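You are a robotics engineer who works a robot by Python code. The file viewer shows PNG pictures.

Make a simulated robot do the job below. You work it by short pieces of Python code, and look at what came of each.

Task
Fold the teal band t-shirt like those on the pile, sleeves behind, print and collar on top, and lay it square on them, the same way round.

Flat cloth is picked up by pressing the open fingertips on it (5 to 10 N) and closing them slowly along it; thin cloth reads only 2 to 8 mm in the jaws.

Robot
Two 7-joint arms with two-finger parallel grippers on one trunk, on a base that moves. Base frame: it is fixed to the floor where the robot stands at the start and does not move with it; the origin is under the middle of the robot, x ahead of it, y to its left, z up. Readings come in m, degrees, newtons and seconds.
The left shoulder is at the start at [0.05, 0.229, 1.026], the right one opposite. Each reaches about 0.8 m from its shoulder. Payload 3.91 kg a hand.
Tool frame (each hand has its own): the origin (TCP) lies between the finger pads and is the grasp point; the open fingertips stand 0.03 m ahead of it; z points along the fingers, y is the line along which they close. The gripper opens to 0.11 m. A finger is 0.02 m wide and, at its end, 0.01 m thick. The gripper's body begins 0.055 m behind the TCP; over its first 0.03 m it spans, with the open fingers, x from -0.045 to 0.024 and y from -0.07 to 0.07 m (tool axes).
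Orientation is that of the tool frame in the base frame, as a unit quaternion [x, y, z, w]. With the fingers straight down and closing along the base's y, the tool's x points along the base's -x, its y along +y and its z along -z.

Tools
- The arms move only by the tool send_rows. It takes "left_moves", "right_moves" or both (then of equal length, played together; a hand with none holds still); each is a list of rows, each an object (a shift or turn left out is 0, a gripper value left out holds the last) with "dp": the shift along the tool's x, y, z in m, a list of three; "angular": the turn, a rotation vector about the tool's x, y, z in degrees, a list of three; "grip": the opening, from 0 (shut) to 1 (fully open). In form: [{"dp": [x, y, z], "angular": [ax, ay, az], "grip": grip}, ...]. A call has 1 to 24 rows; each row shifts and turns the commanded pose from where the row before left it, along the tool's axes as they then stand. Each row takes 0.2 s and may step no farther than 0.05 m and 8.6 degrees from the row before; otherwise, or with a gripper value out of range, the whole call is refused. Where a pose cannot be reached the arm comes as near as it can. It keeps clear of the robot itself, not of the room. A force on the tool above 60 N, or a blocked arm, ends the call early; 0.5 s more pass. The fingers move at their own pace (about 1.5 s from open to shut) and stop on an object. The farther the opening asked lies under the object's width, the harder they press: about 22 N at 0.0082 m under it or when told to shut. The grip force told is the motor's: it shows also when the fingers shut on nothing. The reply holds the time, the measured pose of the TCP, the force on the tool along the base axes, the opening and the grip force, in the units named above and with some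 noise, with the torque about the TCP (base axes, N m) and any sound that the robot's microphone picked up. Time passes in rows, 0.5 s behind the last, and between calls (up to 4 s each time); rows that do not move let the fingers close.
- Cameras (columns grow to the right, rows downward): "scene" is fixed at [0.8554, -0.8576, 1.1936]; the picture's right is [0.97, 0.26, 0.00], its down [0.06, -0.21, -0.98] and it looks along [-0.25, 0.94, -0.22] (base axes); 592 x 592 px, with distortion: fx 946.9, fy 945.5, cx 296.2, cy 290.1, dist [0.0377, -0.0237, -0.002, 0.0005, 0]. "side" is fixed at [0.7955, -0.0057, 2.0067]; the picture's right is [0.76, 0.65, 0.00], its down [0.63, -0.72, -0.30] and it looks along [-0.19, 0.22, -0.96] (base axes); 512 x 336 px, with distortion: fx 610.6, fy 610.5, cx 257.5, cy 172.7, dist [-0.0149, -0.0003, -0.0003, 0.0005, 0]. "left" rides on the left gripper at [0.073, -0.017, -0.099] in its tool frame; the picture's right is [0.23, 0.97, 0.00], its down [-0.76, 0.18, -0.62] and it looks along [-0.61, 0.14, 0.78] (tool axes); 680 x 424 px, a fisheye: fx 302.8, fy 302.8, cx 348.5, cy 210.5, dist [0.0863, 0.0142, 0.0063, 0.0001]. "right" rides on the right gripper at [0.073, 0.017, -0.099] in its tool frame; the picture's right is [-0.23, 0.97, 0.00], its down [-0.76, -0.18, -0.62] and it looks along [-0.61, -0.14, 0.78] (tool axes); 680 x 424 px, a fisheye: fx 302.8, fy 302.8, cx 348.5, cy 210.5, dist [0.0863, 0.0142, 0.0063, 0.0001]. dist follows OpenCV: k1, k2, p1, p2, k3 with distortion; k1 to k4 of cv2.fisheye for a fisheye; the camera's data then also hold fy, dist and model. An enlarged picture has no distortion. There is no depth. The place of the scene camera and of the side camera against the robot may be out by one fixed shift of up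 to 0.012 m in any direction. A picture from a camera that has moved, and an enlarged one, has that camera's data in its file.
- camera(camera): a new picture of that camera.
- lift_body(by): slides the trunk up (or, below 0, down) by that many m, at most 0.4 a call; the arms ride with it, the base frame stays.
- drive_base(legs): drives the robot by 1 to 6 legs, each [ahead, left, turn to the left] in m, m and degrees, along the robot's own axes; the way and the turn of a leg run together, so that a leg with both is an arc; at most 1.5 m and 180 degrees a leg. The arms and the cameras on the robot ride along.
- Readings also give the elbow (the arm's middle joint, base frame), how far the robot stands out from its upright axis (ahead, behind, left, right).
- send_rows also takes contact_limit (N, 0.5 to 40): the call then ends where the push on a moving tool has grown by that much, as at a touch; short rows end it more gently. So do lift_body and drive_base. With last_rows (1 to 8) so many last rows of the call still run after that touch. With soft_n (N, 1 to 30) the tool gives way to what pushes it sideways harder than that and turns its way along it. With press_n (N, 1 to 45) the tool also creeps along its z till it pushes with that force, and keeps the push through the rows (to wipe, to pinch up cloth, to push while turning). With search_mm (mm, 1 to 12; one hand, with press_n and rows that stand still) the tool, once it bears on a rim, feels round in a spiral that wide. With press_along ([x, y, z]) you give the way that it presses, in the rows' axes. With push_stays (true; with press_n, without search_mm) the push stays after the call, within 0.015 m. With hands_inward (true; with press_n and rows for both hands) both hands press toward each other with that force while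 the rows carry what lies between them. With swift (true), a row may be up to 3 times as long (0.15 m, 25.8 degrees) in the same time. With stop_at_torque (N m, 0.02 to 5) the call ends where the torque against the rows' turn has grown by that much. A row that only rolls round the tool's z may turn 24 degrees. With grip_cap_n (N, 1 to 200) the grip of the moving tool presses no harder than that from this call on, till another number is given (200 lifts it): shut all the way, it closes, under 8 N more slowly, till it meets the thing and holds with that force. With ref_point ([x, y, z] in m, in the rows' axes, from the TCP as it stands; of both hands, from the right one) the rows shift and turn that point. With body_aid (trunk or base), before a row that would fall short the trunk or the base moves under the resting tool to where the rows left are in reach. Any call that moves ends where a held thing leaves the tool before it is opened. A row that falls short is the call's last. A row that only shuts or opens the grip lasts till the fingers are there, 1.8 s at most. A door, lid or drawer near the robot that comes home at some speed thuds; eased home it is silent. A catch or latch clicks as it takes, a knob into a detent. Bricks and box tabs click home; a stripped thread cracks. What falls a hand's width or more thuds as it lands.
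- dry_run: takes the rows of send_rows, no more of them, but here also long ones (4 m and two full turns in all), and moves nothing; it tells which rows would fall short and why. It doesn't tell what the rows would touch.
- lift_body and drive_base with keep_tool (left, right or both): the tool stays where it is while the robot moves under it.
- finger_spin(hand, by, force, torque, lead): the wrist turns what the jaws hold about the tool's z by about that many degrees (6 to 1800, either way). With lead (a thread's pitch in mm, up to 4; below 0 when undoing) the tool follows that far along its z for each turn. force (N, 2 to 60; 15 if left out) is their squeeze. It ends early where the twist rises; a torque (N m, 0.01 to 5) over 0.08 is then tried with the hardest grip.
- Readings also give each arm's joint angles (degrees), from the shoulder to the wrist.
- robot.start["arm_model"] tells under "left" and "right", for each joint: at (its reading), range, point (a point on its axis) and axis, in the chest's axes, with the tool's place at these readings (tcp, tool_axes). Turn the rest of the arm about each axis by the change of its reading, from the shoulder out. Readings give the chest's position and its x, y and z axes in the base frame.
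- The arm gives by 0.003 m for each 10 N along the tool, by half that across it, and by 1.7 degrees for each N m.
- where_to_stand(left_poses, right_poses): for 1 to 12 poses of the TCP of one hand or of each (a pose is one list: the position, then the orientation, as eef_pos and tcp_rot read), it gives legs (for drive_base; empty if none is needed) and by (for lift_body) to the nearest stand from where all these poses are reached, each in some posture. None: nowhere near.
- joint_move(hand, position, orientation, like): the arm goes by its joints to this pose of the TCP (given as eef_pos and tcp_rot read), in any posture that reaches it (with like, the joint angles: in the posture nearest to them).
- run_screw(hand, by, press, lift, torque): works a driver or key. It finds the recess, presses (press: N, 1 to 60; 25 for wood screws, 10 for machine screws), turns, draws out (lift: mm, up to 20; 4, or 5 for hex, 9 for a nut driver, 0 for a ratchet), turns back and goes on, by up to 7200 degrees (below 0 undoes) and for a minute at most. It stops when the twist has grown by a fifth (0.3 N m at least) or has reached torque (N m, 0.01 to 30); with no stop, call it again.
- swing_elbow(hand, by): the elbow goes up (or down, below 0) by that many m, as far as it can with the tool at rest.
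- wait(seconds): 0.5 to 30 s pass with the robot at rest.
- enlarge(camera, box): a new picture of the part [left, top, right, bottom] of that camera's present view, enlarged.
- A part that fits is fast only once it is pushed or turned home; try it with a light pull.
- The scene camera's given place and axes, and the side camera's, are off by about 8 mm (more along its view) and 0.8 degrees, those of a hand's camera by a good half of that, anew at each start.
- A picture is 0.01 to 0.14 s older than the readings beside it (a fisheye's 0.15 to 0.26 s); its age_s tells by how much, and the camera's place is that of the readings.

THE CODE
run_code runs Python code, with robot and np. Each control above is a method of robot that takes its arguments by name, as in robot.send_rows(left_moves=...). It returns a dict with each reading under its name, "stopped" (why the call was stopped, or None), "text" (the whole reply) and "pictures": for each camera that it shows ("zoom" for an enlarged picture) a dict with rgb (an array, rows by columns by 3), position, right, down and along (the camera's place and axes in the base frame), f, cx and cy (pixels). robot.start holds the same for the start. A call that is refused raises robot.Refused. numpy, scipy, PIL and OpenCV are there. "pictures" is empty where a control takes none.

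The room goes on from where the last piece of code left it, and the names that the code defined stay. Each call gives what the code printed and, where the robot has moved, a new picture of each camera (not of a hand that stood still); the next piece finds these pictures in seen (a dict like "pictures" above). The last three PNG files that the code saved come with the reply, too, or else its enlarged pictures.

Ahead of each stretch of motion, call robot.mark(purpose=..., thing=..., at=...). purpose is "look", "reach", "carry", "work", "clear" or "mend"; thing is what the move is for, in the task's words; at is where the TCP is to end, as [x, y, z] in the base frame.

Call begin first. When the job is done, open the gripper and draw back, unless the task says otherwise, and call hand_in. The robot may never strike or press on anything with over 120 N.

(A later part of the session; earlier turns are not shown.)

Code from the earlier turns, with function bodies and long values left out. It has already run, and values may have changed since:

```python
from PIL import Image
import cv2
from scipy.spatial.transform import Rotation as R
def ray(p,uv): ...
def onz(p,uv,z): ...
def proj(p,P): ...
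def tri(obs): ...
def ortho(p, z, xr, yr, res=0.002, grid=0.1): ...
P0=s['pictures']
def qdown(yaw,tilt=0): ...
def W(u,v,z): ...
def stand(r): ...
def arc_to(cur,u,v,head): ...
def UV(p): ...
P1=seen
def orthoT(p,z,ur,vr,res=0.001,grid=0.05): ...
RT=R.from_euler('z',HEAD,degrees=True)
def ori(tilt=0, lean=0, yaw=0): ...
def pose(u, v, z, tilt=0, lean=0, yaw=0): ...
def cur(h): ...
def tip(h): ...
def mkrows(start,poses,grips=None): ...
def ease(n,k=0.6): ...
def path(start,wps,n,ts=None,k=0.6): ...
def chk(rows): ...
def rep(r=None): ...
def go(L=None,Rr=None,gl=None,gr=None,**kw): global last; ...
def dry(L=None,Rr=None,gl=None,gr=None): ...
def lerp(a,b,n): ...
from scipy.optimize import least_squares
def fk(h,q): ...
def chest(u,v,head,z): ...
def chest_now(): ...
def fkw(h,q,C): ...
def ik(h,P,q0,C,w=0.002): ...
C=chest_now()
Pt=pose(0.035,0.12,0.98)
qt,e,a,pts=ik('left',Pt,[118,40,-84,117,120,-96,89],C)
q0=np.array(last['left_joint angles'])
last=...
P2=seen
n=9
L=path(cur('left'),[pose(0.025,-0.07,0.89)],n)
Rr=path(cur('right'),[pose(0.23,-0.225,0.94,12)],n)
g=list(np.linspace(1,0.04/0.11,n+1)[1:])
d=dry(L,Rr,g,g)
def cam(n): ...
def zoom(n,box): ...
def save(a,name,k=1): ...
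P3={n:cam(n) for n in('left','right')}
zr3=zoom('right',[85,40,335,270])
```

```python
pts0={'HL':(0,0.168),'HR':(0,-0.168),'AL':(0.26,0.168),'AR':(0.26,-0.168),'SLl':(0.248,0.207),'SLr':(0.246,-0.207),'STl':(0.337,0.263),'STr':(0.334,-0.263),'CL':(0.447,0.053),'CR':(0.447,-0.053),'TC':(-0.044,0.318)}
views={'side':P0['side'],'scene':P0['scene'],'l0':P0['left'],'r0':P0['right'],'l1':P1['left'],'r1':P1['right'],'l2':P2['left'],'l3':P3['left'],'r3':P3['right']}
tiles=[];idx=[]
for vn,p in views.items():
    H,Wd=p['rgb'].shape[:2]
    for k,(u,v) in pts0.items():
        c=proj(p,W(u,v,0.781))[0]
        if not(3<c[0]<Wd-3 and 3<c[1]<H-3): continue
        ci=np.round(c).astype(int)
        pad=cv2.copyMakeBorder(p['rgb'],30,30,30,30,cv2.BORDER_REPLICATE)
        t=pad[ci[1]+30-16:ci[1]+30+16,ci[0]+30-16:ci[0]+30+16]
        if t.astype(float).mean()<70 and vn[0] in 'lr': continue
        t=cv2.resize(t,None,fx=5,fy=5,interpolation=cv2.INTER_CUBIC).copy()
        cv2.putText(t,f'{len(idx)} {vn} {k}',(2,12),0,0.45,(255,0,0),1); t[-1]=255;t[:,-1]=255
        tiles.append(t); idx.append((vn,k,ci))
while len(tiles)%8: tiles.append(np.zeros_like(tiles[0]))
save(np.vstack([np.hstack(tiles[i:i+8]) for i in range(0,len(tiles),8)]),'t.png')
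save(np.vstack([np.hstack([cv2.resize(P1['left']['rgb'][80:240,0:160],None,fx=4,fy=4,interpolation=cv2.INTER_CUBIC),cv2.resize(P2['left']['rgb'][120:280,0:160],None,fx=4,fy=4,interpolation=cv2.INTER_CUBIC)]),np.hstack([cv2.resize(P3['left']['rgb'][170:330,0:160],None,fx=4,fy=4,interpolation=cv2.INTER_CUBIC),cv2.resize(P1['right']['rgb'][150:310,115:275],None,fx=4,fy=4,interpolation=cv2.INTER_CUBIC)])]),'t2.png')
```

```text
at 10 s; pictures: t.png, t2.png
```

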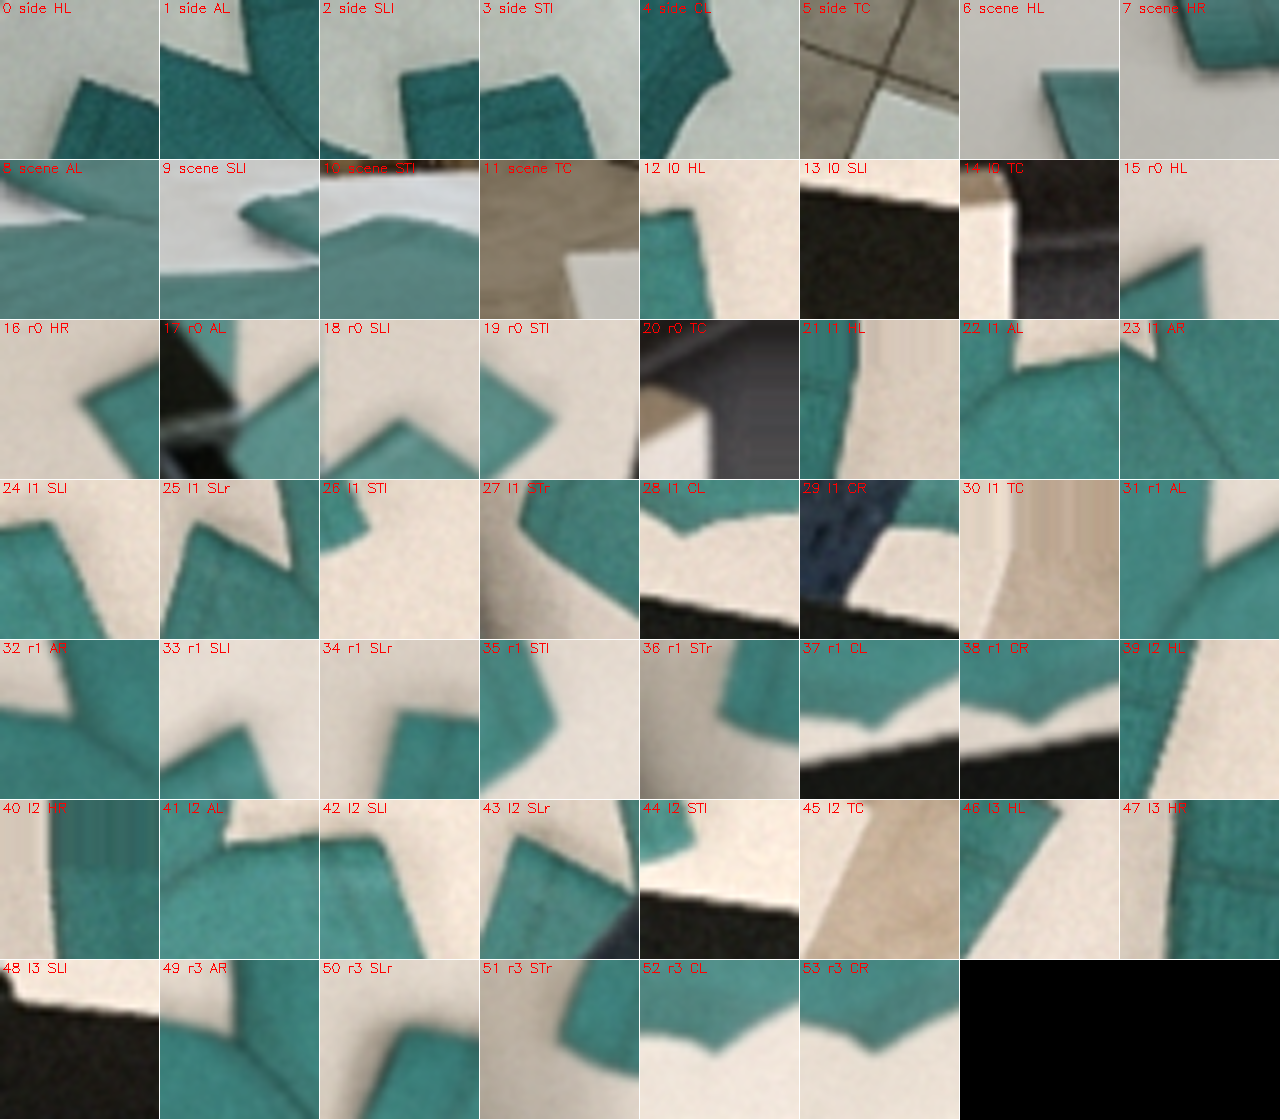

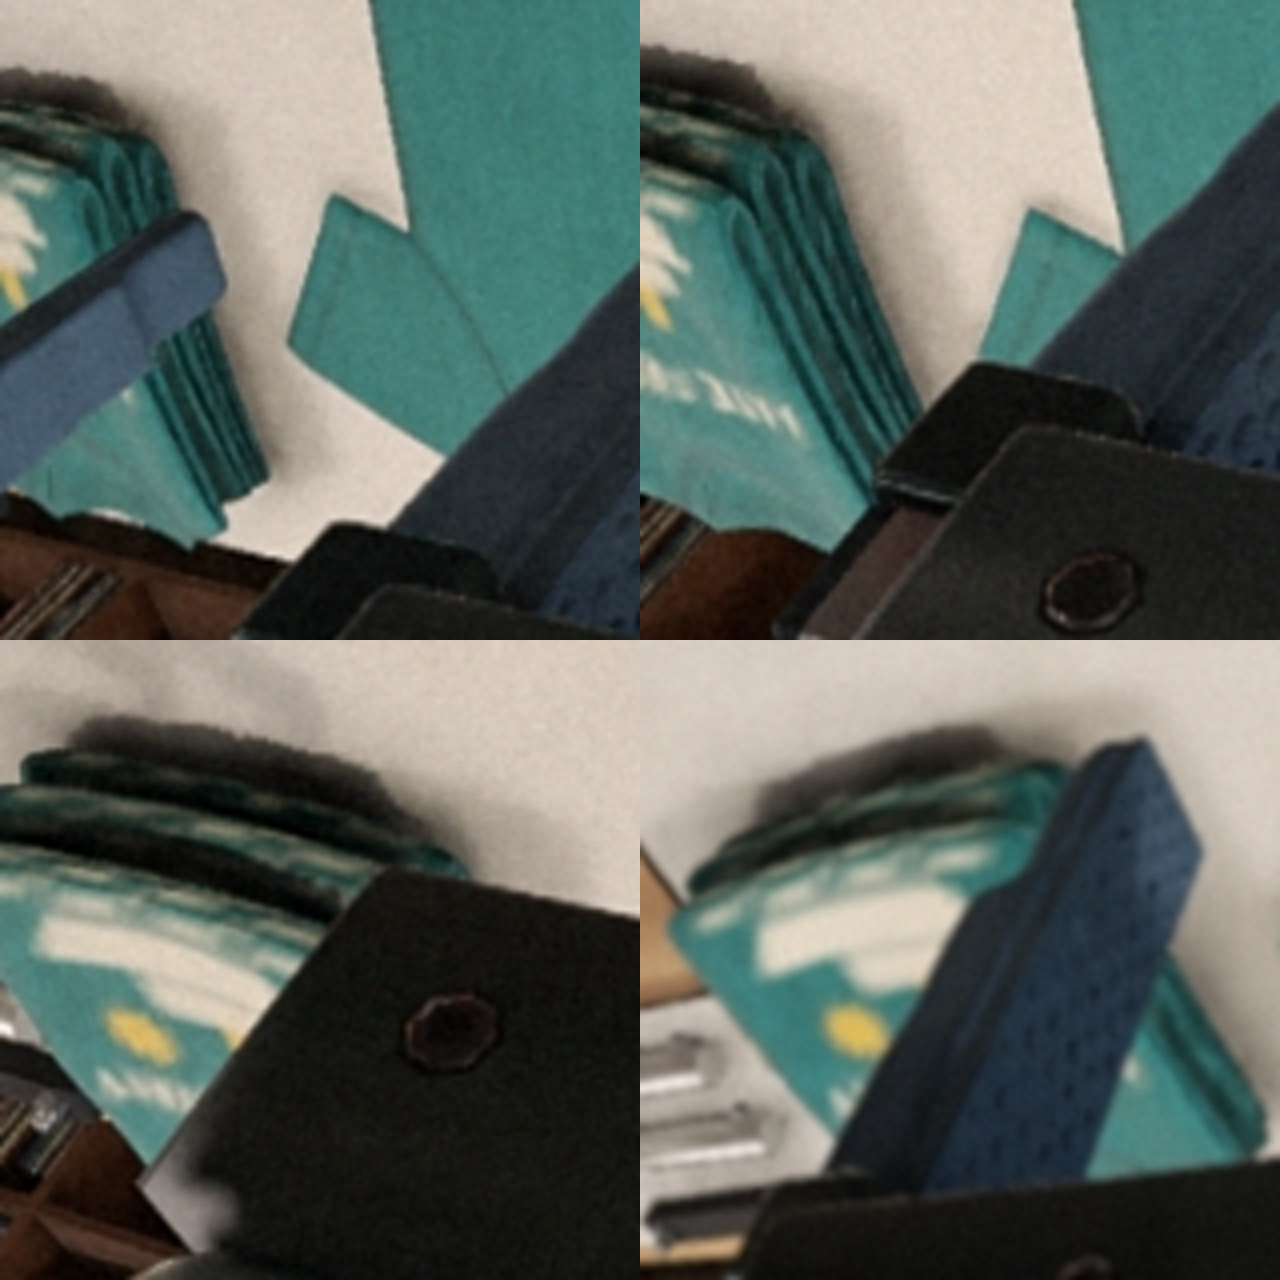

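```python
pick={0:(81,78),1:(250,76),2:(400,74),3:(563,75),4:(732,73),5:(879,88),6:(1041,72),7:(1197,68),8:(86,218),9:(238,213),10:(384,216),11:(565,255),12:(692,209),14:(1016,204),15:(1201,247),16:(79,401),18:(402,418),19:(557,417),20:(709,411),22:(1015,372),23:(1158,362),24:(50,521),25:(195,521),26:(371,528),27:(518,524),28:(682,536),31:(1208,570),32:(74,718),33:(245,724),34:(399,710),35:(559,722),36:(716,713),37:(873,732),38:(1033,725),41:(224,846),42:(380,837),43:(515,835),44:(697,844),46:(1061,813),49:(235,1037),50:(402,1025),51:(556,1043),52:(715,1054),53:(875,1053)}
obs=[]
for i,(x,y) in pick.items():
    vn,k,ci=idx[i]; obs.append((vn,k,np.array([ci[0]-16+((x%160)+0.5)/5-0.5,ci[1]-16+((y%160)+0.5)/5-0.5])))
obs+= [('l3','HR',np.array([224.5,19.5])),('l2','HL',np.array([402,34.5])),('l2','TC',np.array([537.5,41]))]
def t2(x,y,x0,y0): return np.array([x0+((x%640)+.5)/4-.5,y0+((y%640)+.5)/4-.5])
def z3(x,y): return proj(P3['right'],np.array(zr3['position'])+ray(zr3,((x+.5)/1.5-.5,(y+.5)/1.5-.5))[0])[0]
obs+=[('r3','sun',z3(482,646)),('r1','sun',t2(857,1030,115,150)),('l3','sun',t2(141,1037,0,170)),
      ('r3','fun',z3(608,599)),('l1','fun',t2(13,289,0,80)),('l2','fun',t2(655,309,0,120)),
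      ('r3','bow',z3(318,577)),('r1','bow',t2(760,977,115,150)),('l3','bow',t2(36,952,0,170)),
      ('r3','pcr',z3(692,879)),('l1','pcr',t2(57,516,0,80))]
pts1={k:W(u,v,0.781) for k,(u,v) in pts0.items()}; pts1.update(sun=W(0.28,-0.42,0.84),fun=W(0.28,-0.38,0.84),bow=W(0.25,-0.44,0.84),pcr=W(0.43,-0.44,0.83))
names=list(pts1)
def grp(vn): return vn if vn in('side','scene') else {'l':'left','r':'right'}[vn[0]]
G=['side','scene','left','right']
def corr(p,c):
    M=np.stack([p['right'],p['down'],p['along']]); q=dict(p)
    q['position']=np.array(p['position'])+c[:3]@M
    M2=R.from_rotvec(c[3:]).as_matrix().T@M
    q['right'],q['down'],q['along']=M2; return q
vl=[v for v in views if v[0] in 'lr']
def resid(x):
    cs=dict(zip(G,x[:24].reshape(4,6))); Pp=dict(zip(names,x[24:24+3*len(names)].reshape(-1,3))); dv=dict(zip(vl,x[24+3*len(names):].reshape(-1,6)))
    out=[]
    cv={vn:corr(p,cs[grp(vn)]+dv.get(vn,0)) for vn,p in views.items()}
    for vn,k,uv in obs: out+=list((proj(cv[vn],Pp[k])[0]-uv)/(0.7 if k in pts0 else 1.2))
    for g_ in G: out+=list(cs[g_][:3]/(0.008 if g_ in('side','scene') else 0.003))+list(cs[g_][3:]/np.radians(0.6 if g_ in('side','scene') else 0.4))
    for v in vl: out+=list(dv[v][:3]/0.002)+list(dv[v][3:]/np.radians(0.25))
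    zs=np.array([Pp[k][2]+(0.004 if k=='TC' else 0) for k in pts0]); out+=list((zs-zs.mean())/0.0015)
    return np.array(out)
x0=np.r_[np.zeros(24),np.array([pts1[k] for k in names]).ravel(),np.zeros(6*len(vl))]
so=least_squares(resid,x0,x_scale=0.01); x=so.x
CS=dict(zip(G,x[:24].reshape(4,6))); PP=dict(zip(names,x[24:24+3*len(names)].reshape(-1,3))); DV=dict(zip(vl,x[24+3*len(names):].reshape(-1,6)))
print('rms',np.sqrt(np.mean(so.fun[:2*len(obs)]**2)))
for g_ in G: print(g_,CS[g_][:3].round(4),np.degrees(CS[g_][3:]).round(2))
for v in vl: print(v,DV[v][:3].round(4),np.degrees(DV[v][3:]).round(2))
for k in names: print(k,UV(PP[k]))
def fix(n,p): return corr(p,CS[n])
zt=PP['sun'][2]
save(orthoT(corr(P3['right'],CS['right']+DV['r3']),zt,(0.15,0.5),(-0.55,-0.22),0.0004,0.02),'o.png')
```

```text
rms 0.3849176151152157
side [-0.0016  0.0005 -0.0003] [ 0.01 -0.32  0.49]
scene [-0.0086 -0.0054 -0.0056] [-0.19  0.15  0.95]
left [0.0003 0.0026 0.0039] [-0.45  0.59 -0.06]
right [-0.0015 -0.0013 -0.002 ] [ 0.28  0.07 -0.26]
l0 [-0.     -0.0004  0.0005] [ 0.03  0.01 -0.09]
r0 [-0.0006  0.0001 -0.0003] [ 0.04 -0.09 -0.05]
l1 [ 0.0001 -0.0005  0.0009] [ 0.04  0.14 -0.09]
r1 [-0.0005  0.     -0.0004] [-0.04 -0.   -0.13]
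l2 [-0.0007  0.001   0.0003] [-0.15  0.09  0.07]
l3 [0.0008 0.0011 0.    ] [-0.1  -0.02  0.09]
r3 [ 0.0005 -0.0007 -0.0002] [0.1  0.11 0.08]
HL [-0.0087  0.1661  0.7844]
HR [-0.0105 -0.1667  0.7842]
AL [0.2542 0.166  0.7841]
AR [ 0.2519 -0.1693  0.7844]
SLl [0.2385 0.2023 0.7861]
SLr [ 0.2355 -0.2057  0.7862]
STl [0.326  0.2571 0.7855]
STr [ 0.3243 -0.2622  0.7852]
CL [0.4393 0.0493 0.7849]
CR [ 0.4387 -0.0567  0.7848]
TC [-0.0513  0.3131  0.7805]
sun [ 0.2832 -0.4176  0.8391]
fun [ 0.2768 -0.37    0.8386]
bow [ 0.2476 -0.4406  0.8411]
pcr [ 0.4299 -0.4305  0.8341]
at 10 s; pictures: o.png
```

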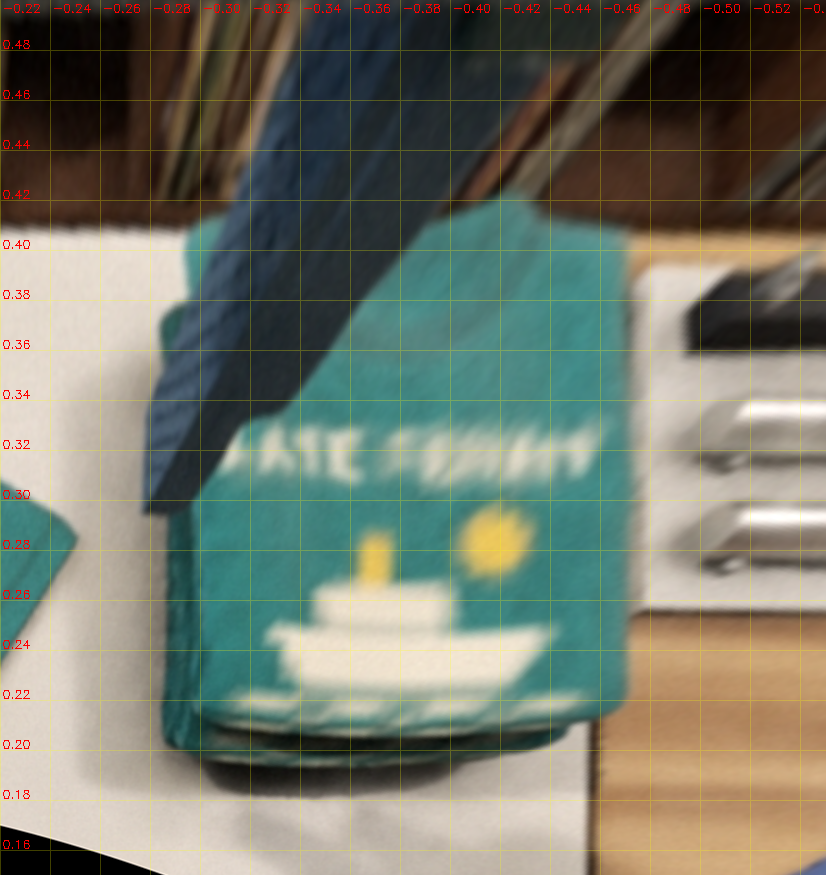

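```python
n=9
L=path(cur('left'),[pose(0.014,-0.132,0.825),pose(0.012,-0.141,0.797)],n); Rr=path(cur('right'),[pose(0.303,-0.222,0.835,6),pose(0.314,-0.222,0.797,4)],n)
print(chk(mkrows(cur('left'),L)),chk(mkrows(cur('right'),Rr)))
def arc(v0,v1,z0,z1,hgt,u0,u1,t0,t1,l0,l1,n):
    out=[]
    for t in ease(n,0.5):
        th=np.pi*t; sfrac=(1-np.cos(th))/2
        out.append((u0+(u1-u0)*sfrac,v0+(v1-v0)*sfrac,z0+(z1-z0)*sfrac+hgt*np.sin(th),t0+(t1-t0)*t,l0+(l1-l0)*t))
    return out
aL=arc(-0.124,-0.069,0.782,0.798,0.032,0.012,0.012,0,0,0,42,12); aR=arc(-0.205,0.012,0.782,0.798,0.085,0.314,0.314,4,20,0,22,12)
d=dry(L+[pose(*w) for w in aL],Rr+[pose(*w) for w in aR])
if 'every row' in d['text']:
    res=go(L,Rr)
```

```text
(np.float64(0.0169), np.float64(0.08)) (np.float64(0.0242), np.float64(1.13))
every row is in reach
t 11.9 stopped None
left tip [ 0.0119 -0.1403  0.7978] z [-0.004  0.001 -1.   ] y [-0.002  1.     0.001] F [ 0.3 -0.  -0.2] w 0.04 g 0.1 elbow [0.065 0.149 1.078] q [100.5, -6.5, -99.7, 98.9, 99.0, -77.7, 104.3]
right tip [ 0.3144 -0.2213  0.7977] z [ 0.074  0.005 -0.997] y [0.004 1.    0.005] F [ 0.2 -0.2 -0.1] w 0.0405 g 0.0 elbow [ 0.042 -0.377  1.052] q [96.1, 27.0, -103.7, 63.9, -82.4, 79.0, -144.5]
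  > left joints allow a turn about the tool's z of: [270.0, -70.0]
  > right joints allow a turn about the tool's z of: [320.0, -20.0]
at 12 s; pictures: scene, right, left, side
```

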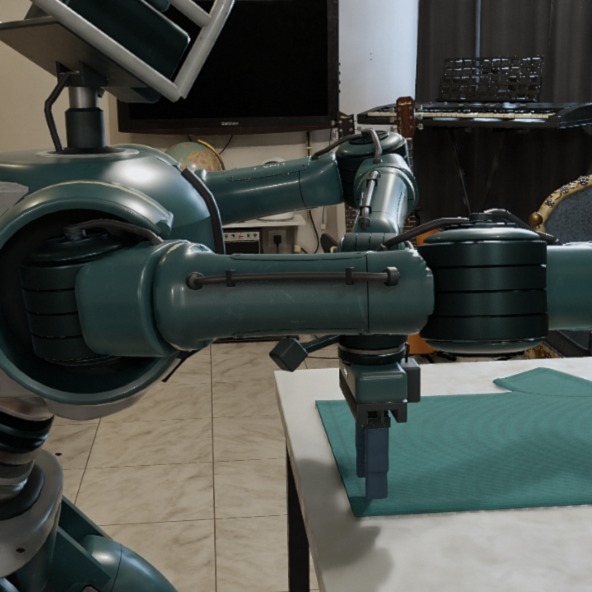

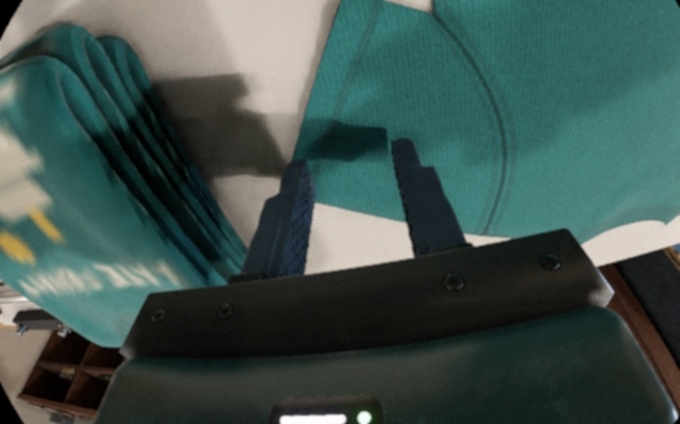

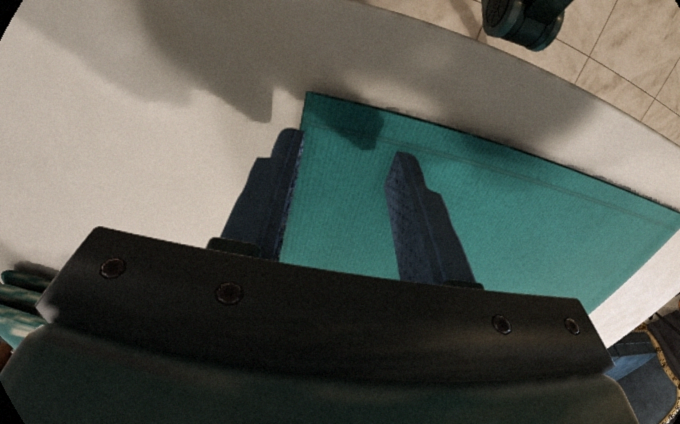

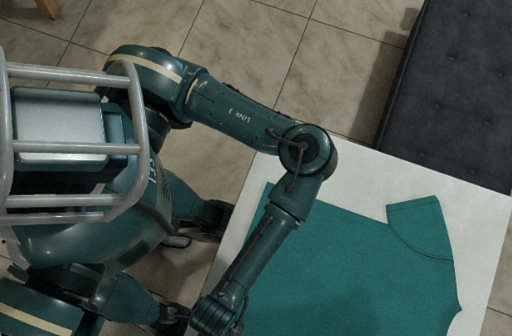

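```python
P4={n:fix(n,cam(n)) for n in('left','right')}
tl=tip('left');tr=tip('right')
for uv in [(304,131.3),(396,151.3),(384.5,185),(280,128)]: print('L',UV(onz(P4['left'],uv,tl[2])))
for uv in [(304.3,159.3),(391.3,141.3),(315,190),(288,162)]: print('R',UV(onz(P4['right'],uv,tr[2])))
save(np.hstack([orthoT(P4['left'],0.784,(-0.04,0.1),(-0.22,-0.06),0.00025,0.01),orthoT(P4['right'],0.785,(0.24,0.38),(-0.3,-0.14),0.00025,0.01)]),'o.png')
```

```text
L [ 0.003  -0.1616  0.7978]
L [ 0.0031 -0.1176  0.7978]
L [ 0.0229 -0.1171  0.7978]
L [ 0.0037 -0.1726  0.7978]
R [ 0.3022 -0.242   0.7977]
R [ 0.3023 -0.1995  0.7977]
R [ 0.3216 -0.2425  0.7977]
R [ 0.3016 -0.2502  0.7977]
at 12 s; pictures: o.png
```

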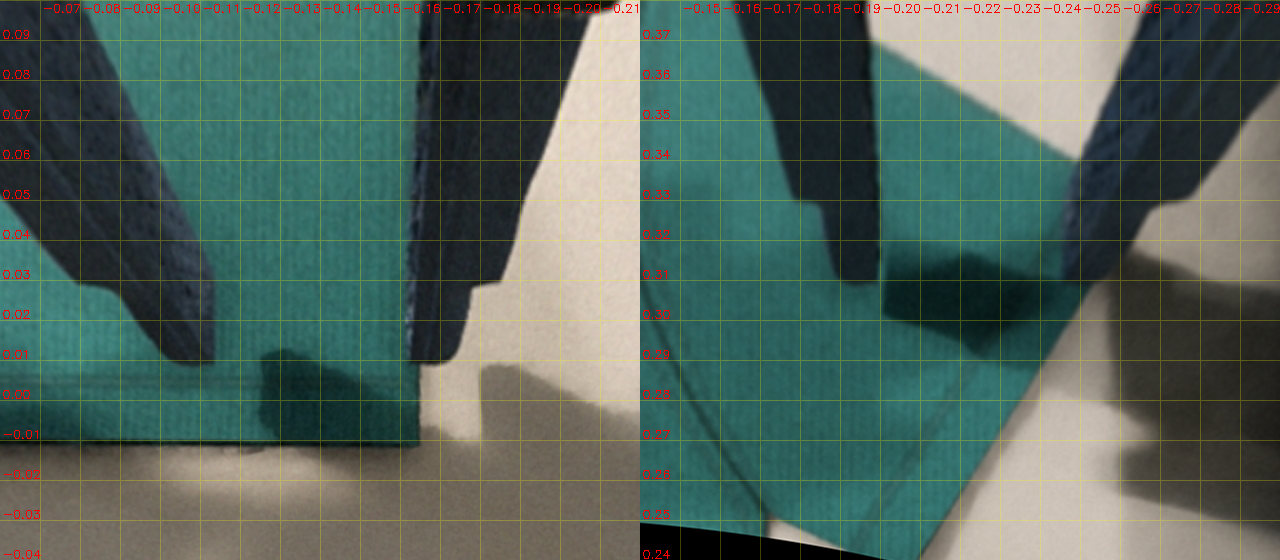

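```python
L=[pose(0.012,-0.138,0.794),pose(0.012,-0.137,0.791)]+[pose(0.012,-0.137,0.791)]*4
Rr=[pose(0.3142,-0.2213,0.794,4),pose(0.314,-0.2213,0.791,4)]+[pose(0.314,-0.2213,0.791,4)]*4
res=go(L,Rr,press_n=7)
```

```text
t 13.5 stopped None
left tip [ 0.0114 -0.1376  0.7786] z [-0.002  0.002 -1.   ] y [0.004 1.    0.002] F [0.8 0.  7.6] w 0.04 g 0.1 elbow [0.067 0.149 1.068] q [98.6, -6.6, -101.8, 99.1, 96.8, -76.2, 104.3]
right tip [ 0.3146 -0.2215  0.7858] z [ 0.068 -0.004 -0.998] y [ 0.004  1.    -0.004] F [-0.5 -0.8  7. ] w 0.0405 g 0.2 elbow [ 0.045 -0.373  1.046] q [94.9, 26.2, -104.1, 62.7, -82.9, 78.5, -144.8]
  > left joints allow a turn about the tool's z of: [270.0, -70.0]
  > right joints allow a turn about the tool's z of: [320.0, -20.0]
at 14 s; pictures: scene, right, left, side
```

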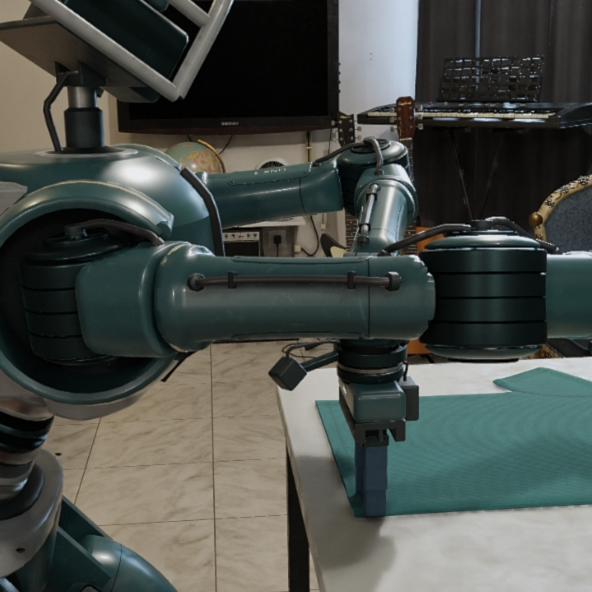

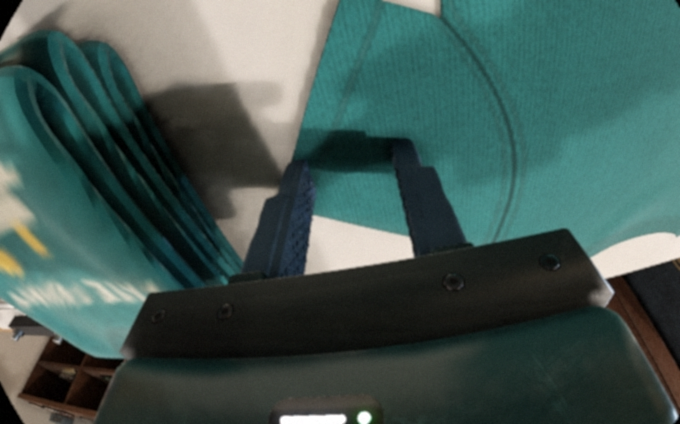

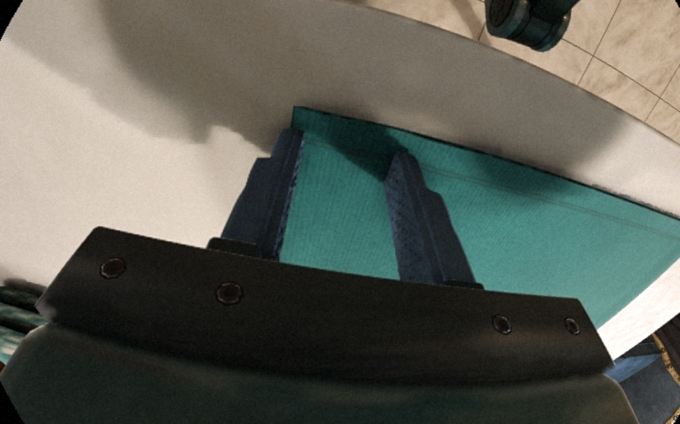

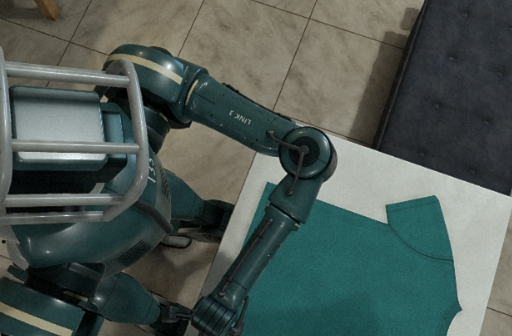

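```python
def pinch(w0,shifts,press=7,step=0.005,hold=3,wend=0.004,**kw):
    # shifts: hand -> +1/-1/0: the TCP follows along tool y so that the finger on that side stays put
    global last
    ws=list(np.arange(w0-step,0.003,-step))+[0.0]; a={}
    for h,sg in shifts.items():
        rows=[];wp=w0
        for w in ws:
            we=max(w,wend); rows.append({'dp':[0,float(sg*(wp-we)/2),0],'grip':float(w/0.11)}); wp=we
        a[h+'_moves']=rows+[{'dp':[0,0,0],'grip':0.0}]*hold
    res=robot.send_rows(**a,press_n=press,**kw); last={**last,**res}; rep(res); return res
robot.mark(purpose='work',thing='pinch the right sleeve and hem corner of the teal t-shirt',at=[float(x) for x in pose(0.314,-0.204,0.786,4)[0]])
res=pinch(0.04,{'left':1,'right':1})
save(np.hstack([zoom('left',[250,70,450,270])['rgb'],zoom('right',[250,70,450,270])['rgb']]),'z1.png')
save(zoom('scene',[320,440,440,540])['rgb'],'z2.png')
```

```text
t 20.7 stopped None
left tip [ 0.0114 -0.1211  0.7783] z [ 0.004 -0.009 -1.   ] y [ 0.008  1.    -0.009] F [ 0.5 -1.9  7.2] w 0.0053 g 3.4 elbow [0.07  0.167 1.069] q [98.9, -3.3, -102.0, 103.3, 95.6, -75.5, 105.1]
right tip [ 0.3147 -0.2041  0.7857] z [ 0.064 -0.005 -0.998] y [ 0.002  1.    -0.005] F [-0.3 -1.8  7. ] w 0.0048 g 2.5 elbow [ 0.05  -0.362  1.045] q [94.7, 24.0, -103.8, 61.9, -83.0, 78.8, -143.4]
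  > left joints allow a turn about the tool's z of: [270.0, -70.0]
  > right joints allow a turn about the tool's z of: [320.0, -20.0]
at 21 s; pictures: scene, right, left, side, z1.png, z2.png
```

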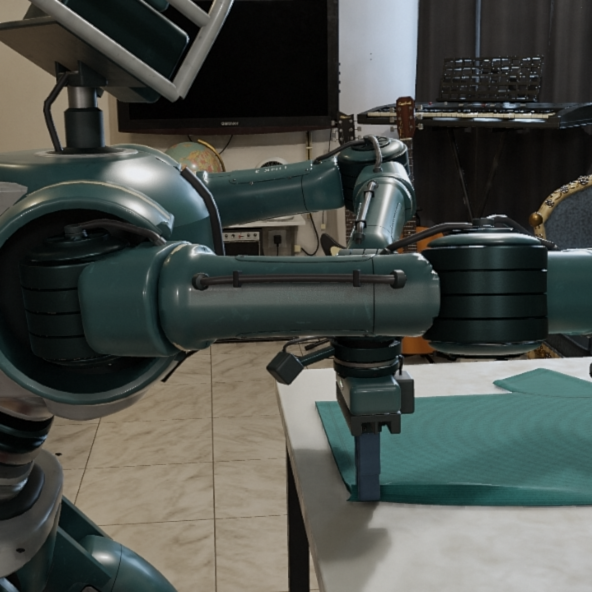

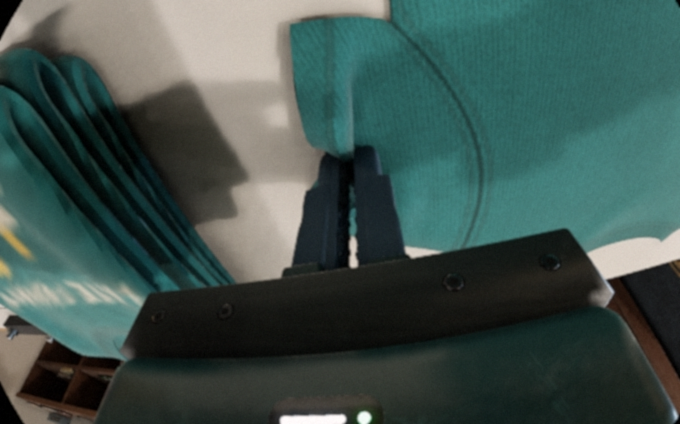

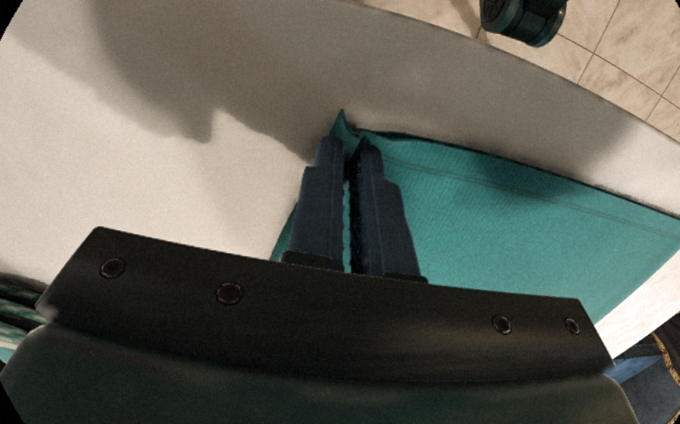

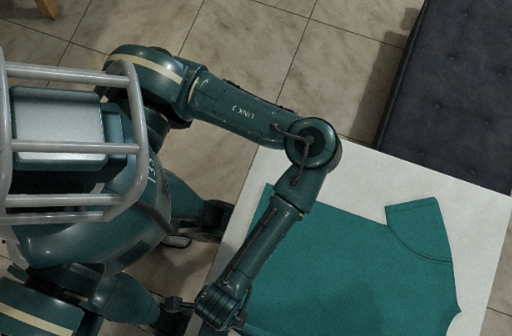

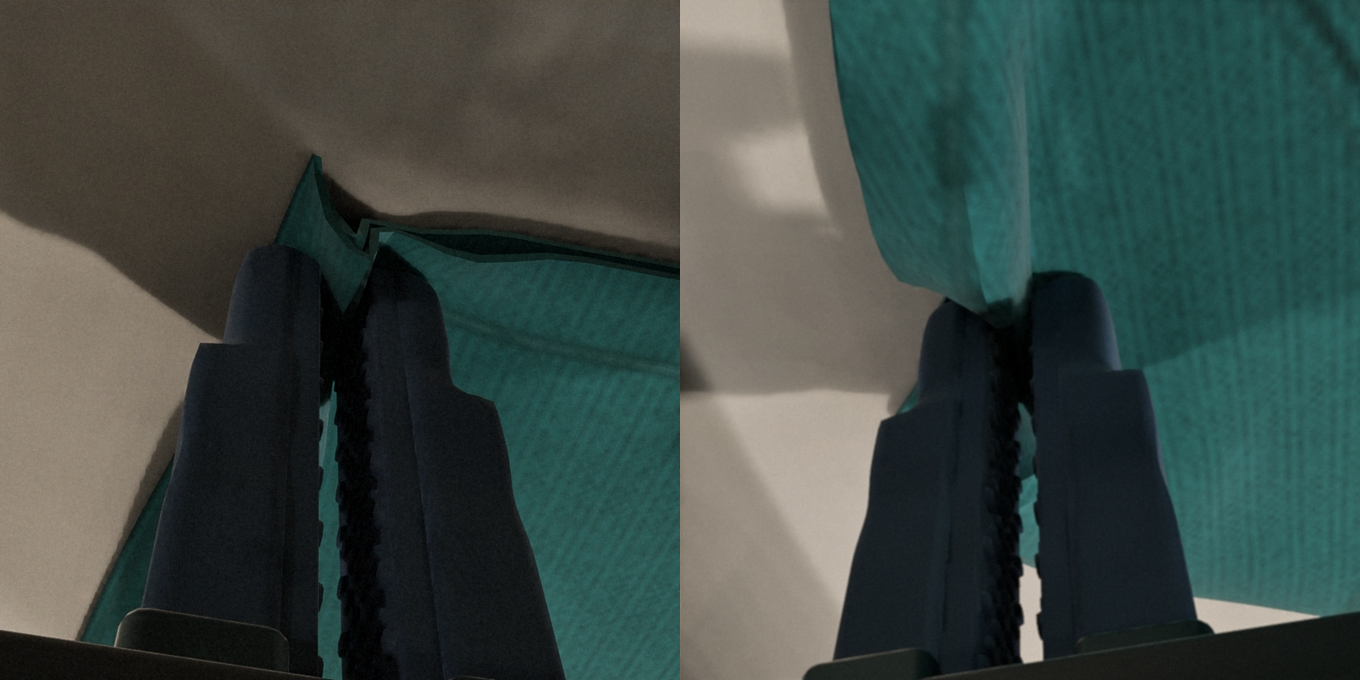

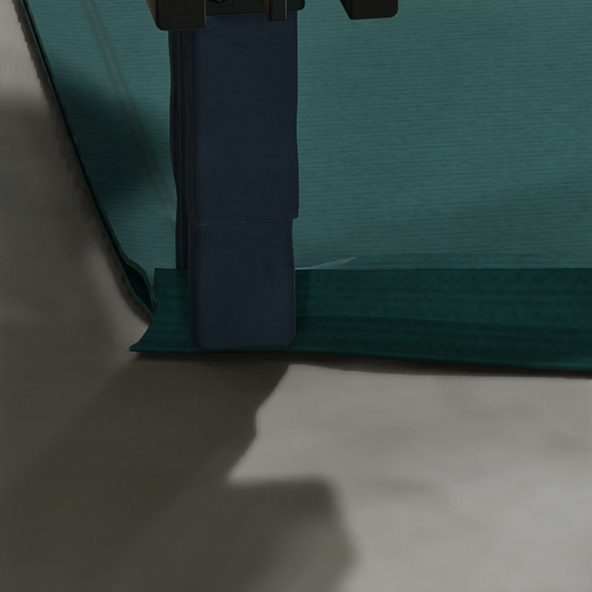

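```python
res=robot.wait(seconds=0.5); last={**last,**res}; rep(res)
tl=tip('left');tr=tip('right')
N=14
aL=arc(tl[1],-0.066,tl[2]+0.002,0.7786+0.016,0.032,tl[0],tl[0],0,0,0,42,N); aR=arc(tr[1],0.011,tr[2]+0.002,0.7858+0.016,0.085,tr[0],tr[0],4,20,0,22,N)
if last['left_grasp_force']>8 and last['right_grasp_force']>8:
    robot.mark(purpose='work',thing='fold the right side and sleeve of the teal t-shirt in',at=[float(x) for x in pose(*aR[-1])[0]])
    res=go([pose(*w) for w in aL[:8]],[pose(*w) for w in aR[:8]])
```

```text
t 21.2 stopped None
left tip [ 0.0114 -0.1211  0.7783] z [ 0.004 -0.009 -1.   ] y [ 0.008  1.    -0.009] F [ 0.5 -1.8  7.2] w 0.0053 g 3.7 elbow [0.07  0.167 1.069] q [98.9, -3.3, -102.0, 103.3, 95.6, -75.5, 105.1]
right tip [ 0.3147 -0.2041  0.7857] z [ 0.064 -0.005 -0.998] y [ 0.002  1.    -0.005] F [-0.4 -1.8  7. ] w 0.0048 g 2.2 elbow [ 0.05  -0.362  1.045] q [94.7, 24.0, -103.8, 61.9, -83.0, 78.8, -143.4]
at 21 s; pictures: scene, side
```

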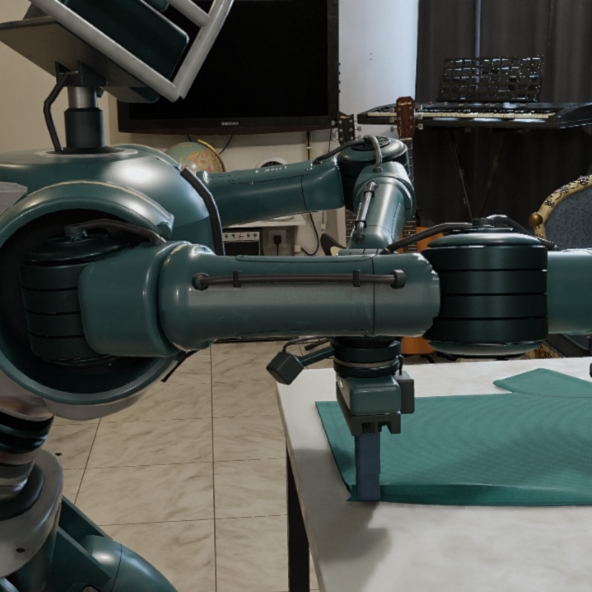

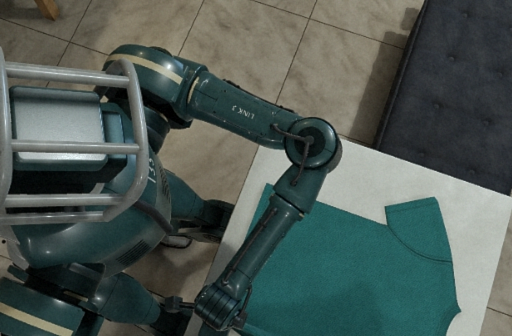

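```python
res=robot.send_rows(left_moves=[{'grip':0.0}],right_moves=[{'grip':0.0}]); last={**last,**res}; rep(res)
```

```text
t 21.5 stopped None
left tip [ 0.0114 -0.1211  0.7783] z [ 0.004 -0.009 -1.   ] y [ 0.008  1.    -0.009] F [ 0.5 -1.9  7.2] w 0.0053 g 4.3 elbow [0.07  0.167 1.069] q [98.9, -3.3, -102.0, 103.3, 95.6, -75.5, 105.1]
right tip [ 0.3147 -0.2041  0.7857] z [ 0.064 -0.005 -0.998] y [ 0.002  1.    -0.005] F [-0.3 -1.8  7.1] w 0.0048 g 2.3 elbow [ 0.05  -0.362  1.045] q [94.7, 24.0, -103.8, 61.9, -83.0, 78.8, -143.4]
  > left joints allow a turn about the tool's z of: [270.0, -70.0]
  > right joints allow a turn about the tool's z of: [320.0, -20.0]
at 22 s; pictures: scene, side
```

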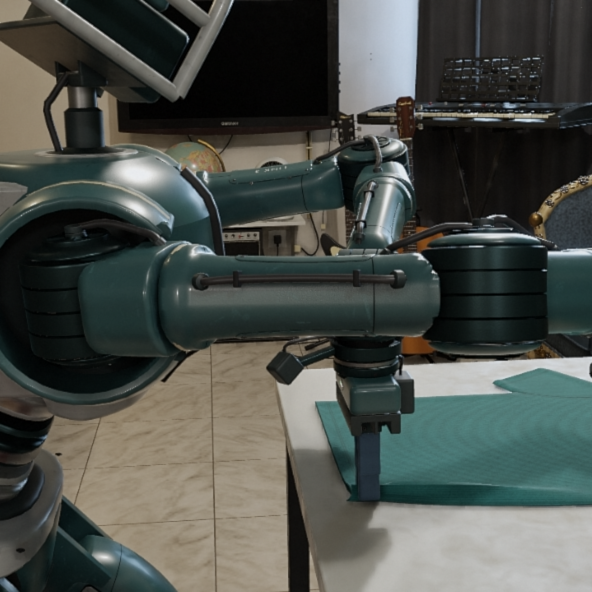

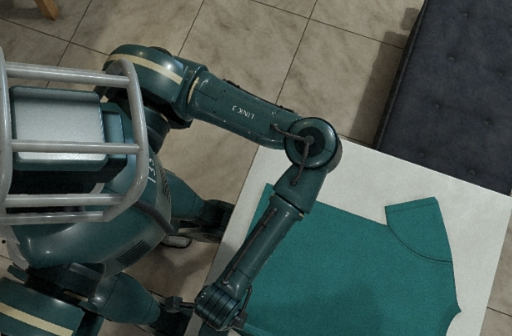

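```python
robot.mark(purpose='work',thing='fold the right side and sleeve of the teal t-shirt in',at=[float(x) for x in pose(*aR[-1])[0]])
res=go([pose(*w) for w in aL[:8]],[pose(*w) for w in aR[:8]])
```

```text
t 23.6 stopped None
left tip [ 0.0118 -0.0843  0.8181] z [-0.005 -0.412 -0.911] y [-0.007  0.911 -0.412] F [ 0.3 -0.3  0.2] w 0.0051 g 2.0 elbow [0.06  0.301 1.054] q [95.7, 21.8, -96.9, 124.5, 85.9, -59.4, 105.1]
right tip [ 0.3134 -0.0665  0.8752] z [ 0.235 -0.211 -0.949] y [-0.003  0.976 -0.218] F [-0.  -0.1 -0.3] w 0.0032 g 21.7 elbow [ 0.062 -0.245  1.097] q [104.0, 1.9, -104.5, 57.1, -89.1, 87.6, -128.7]
  > left joints allow a turn about the tool's z of: [270.0, -70.0]
  > right joints allow a turn about the tool's z of: [300.0, -40.0]
at 24 s; pictures: scene, right, left, side
```

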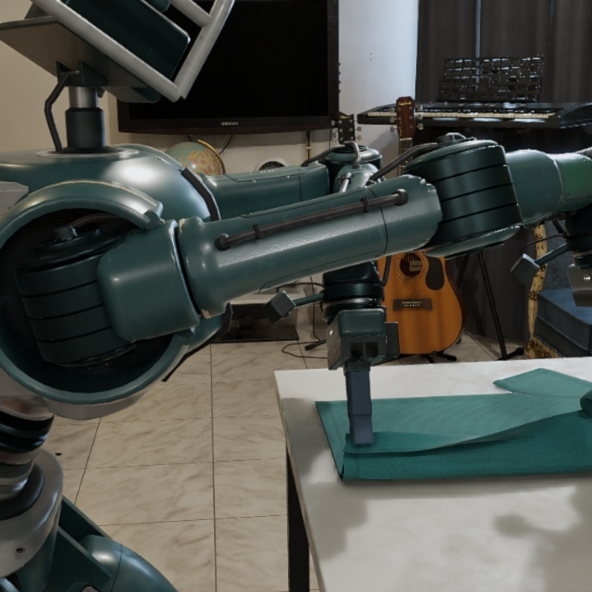

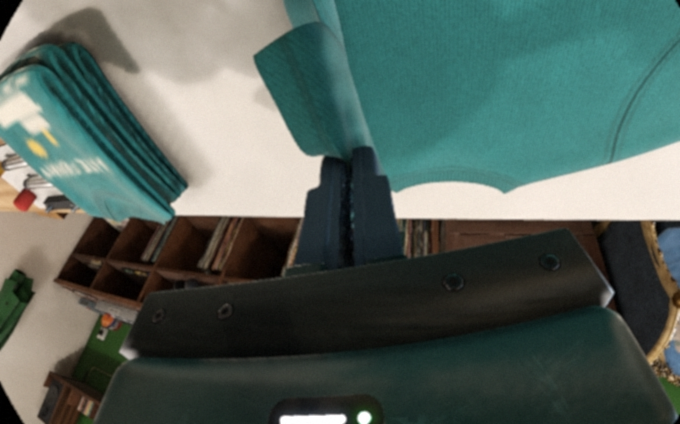

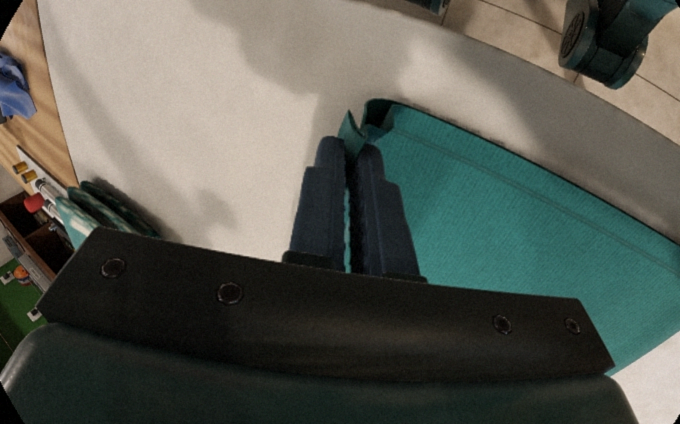

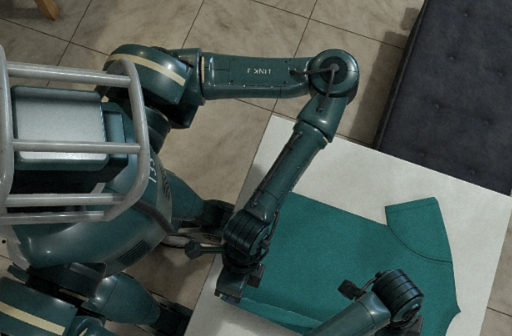

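```python
save(zoom('scene',[310,340,592,520])['rgb'],'z1.png',2)
save(np.hstack([zoom('left',[270,60,450,240])['rgb'],zoom('right',[230,0,450,220])['rgb']]),'z2.png')
```

```text
at 25 s; pictures: z1.png, z2.png
```

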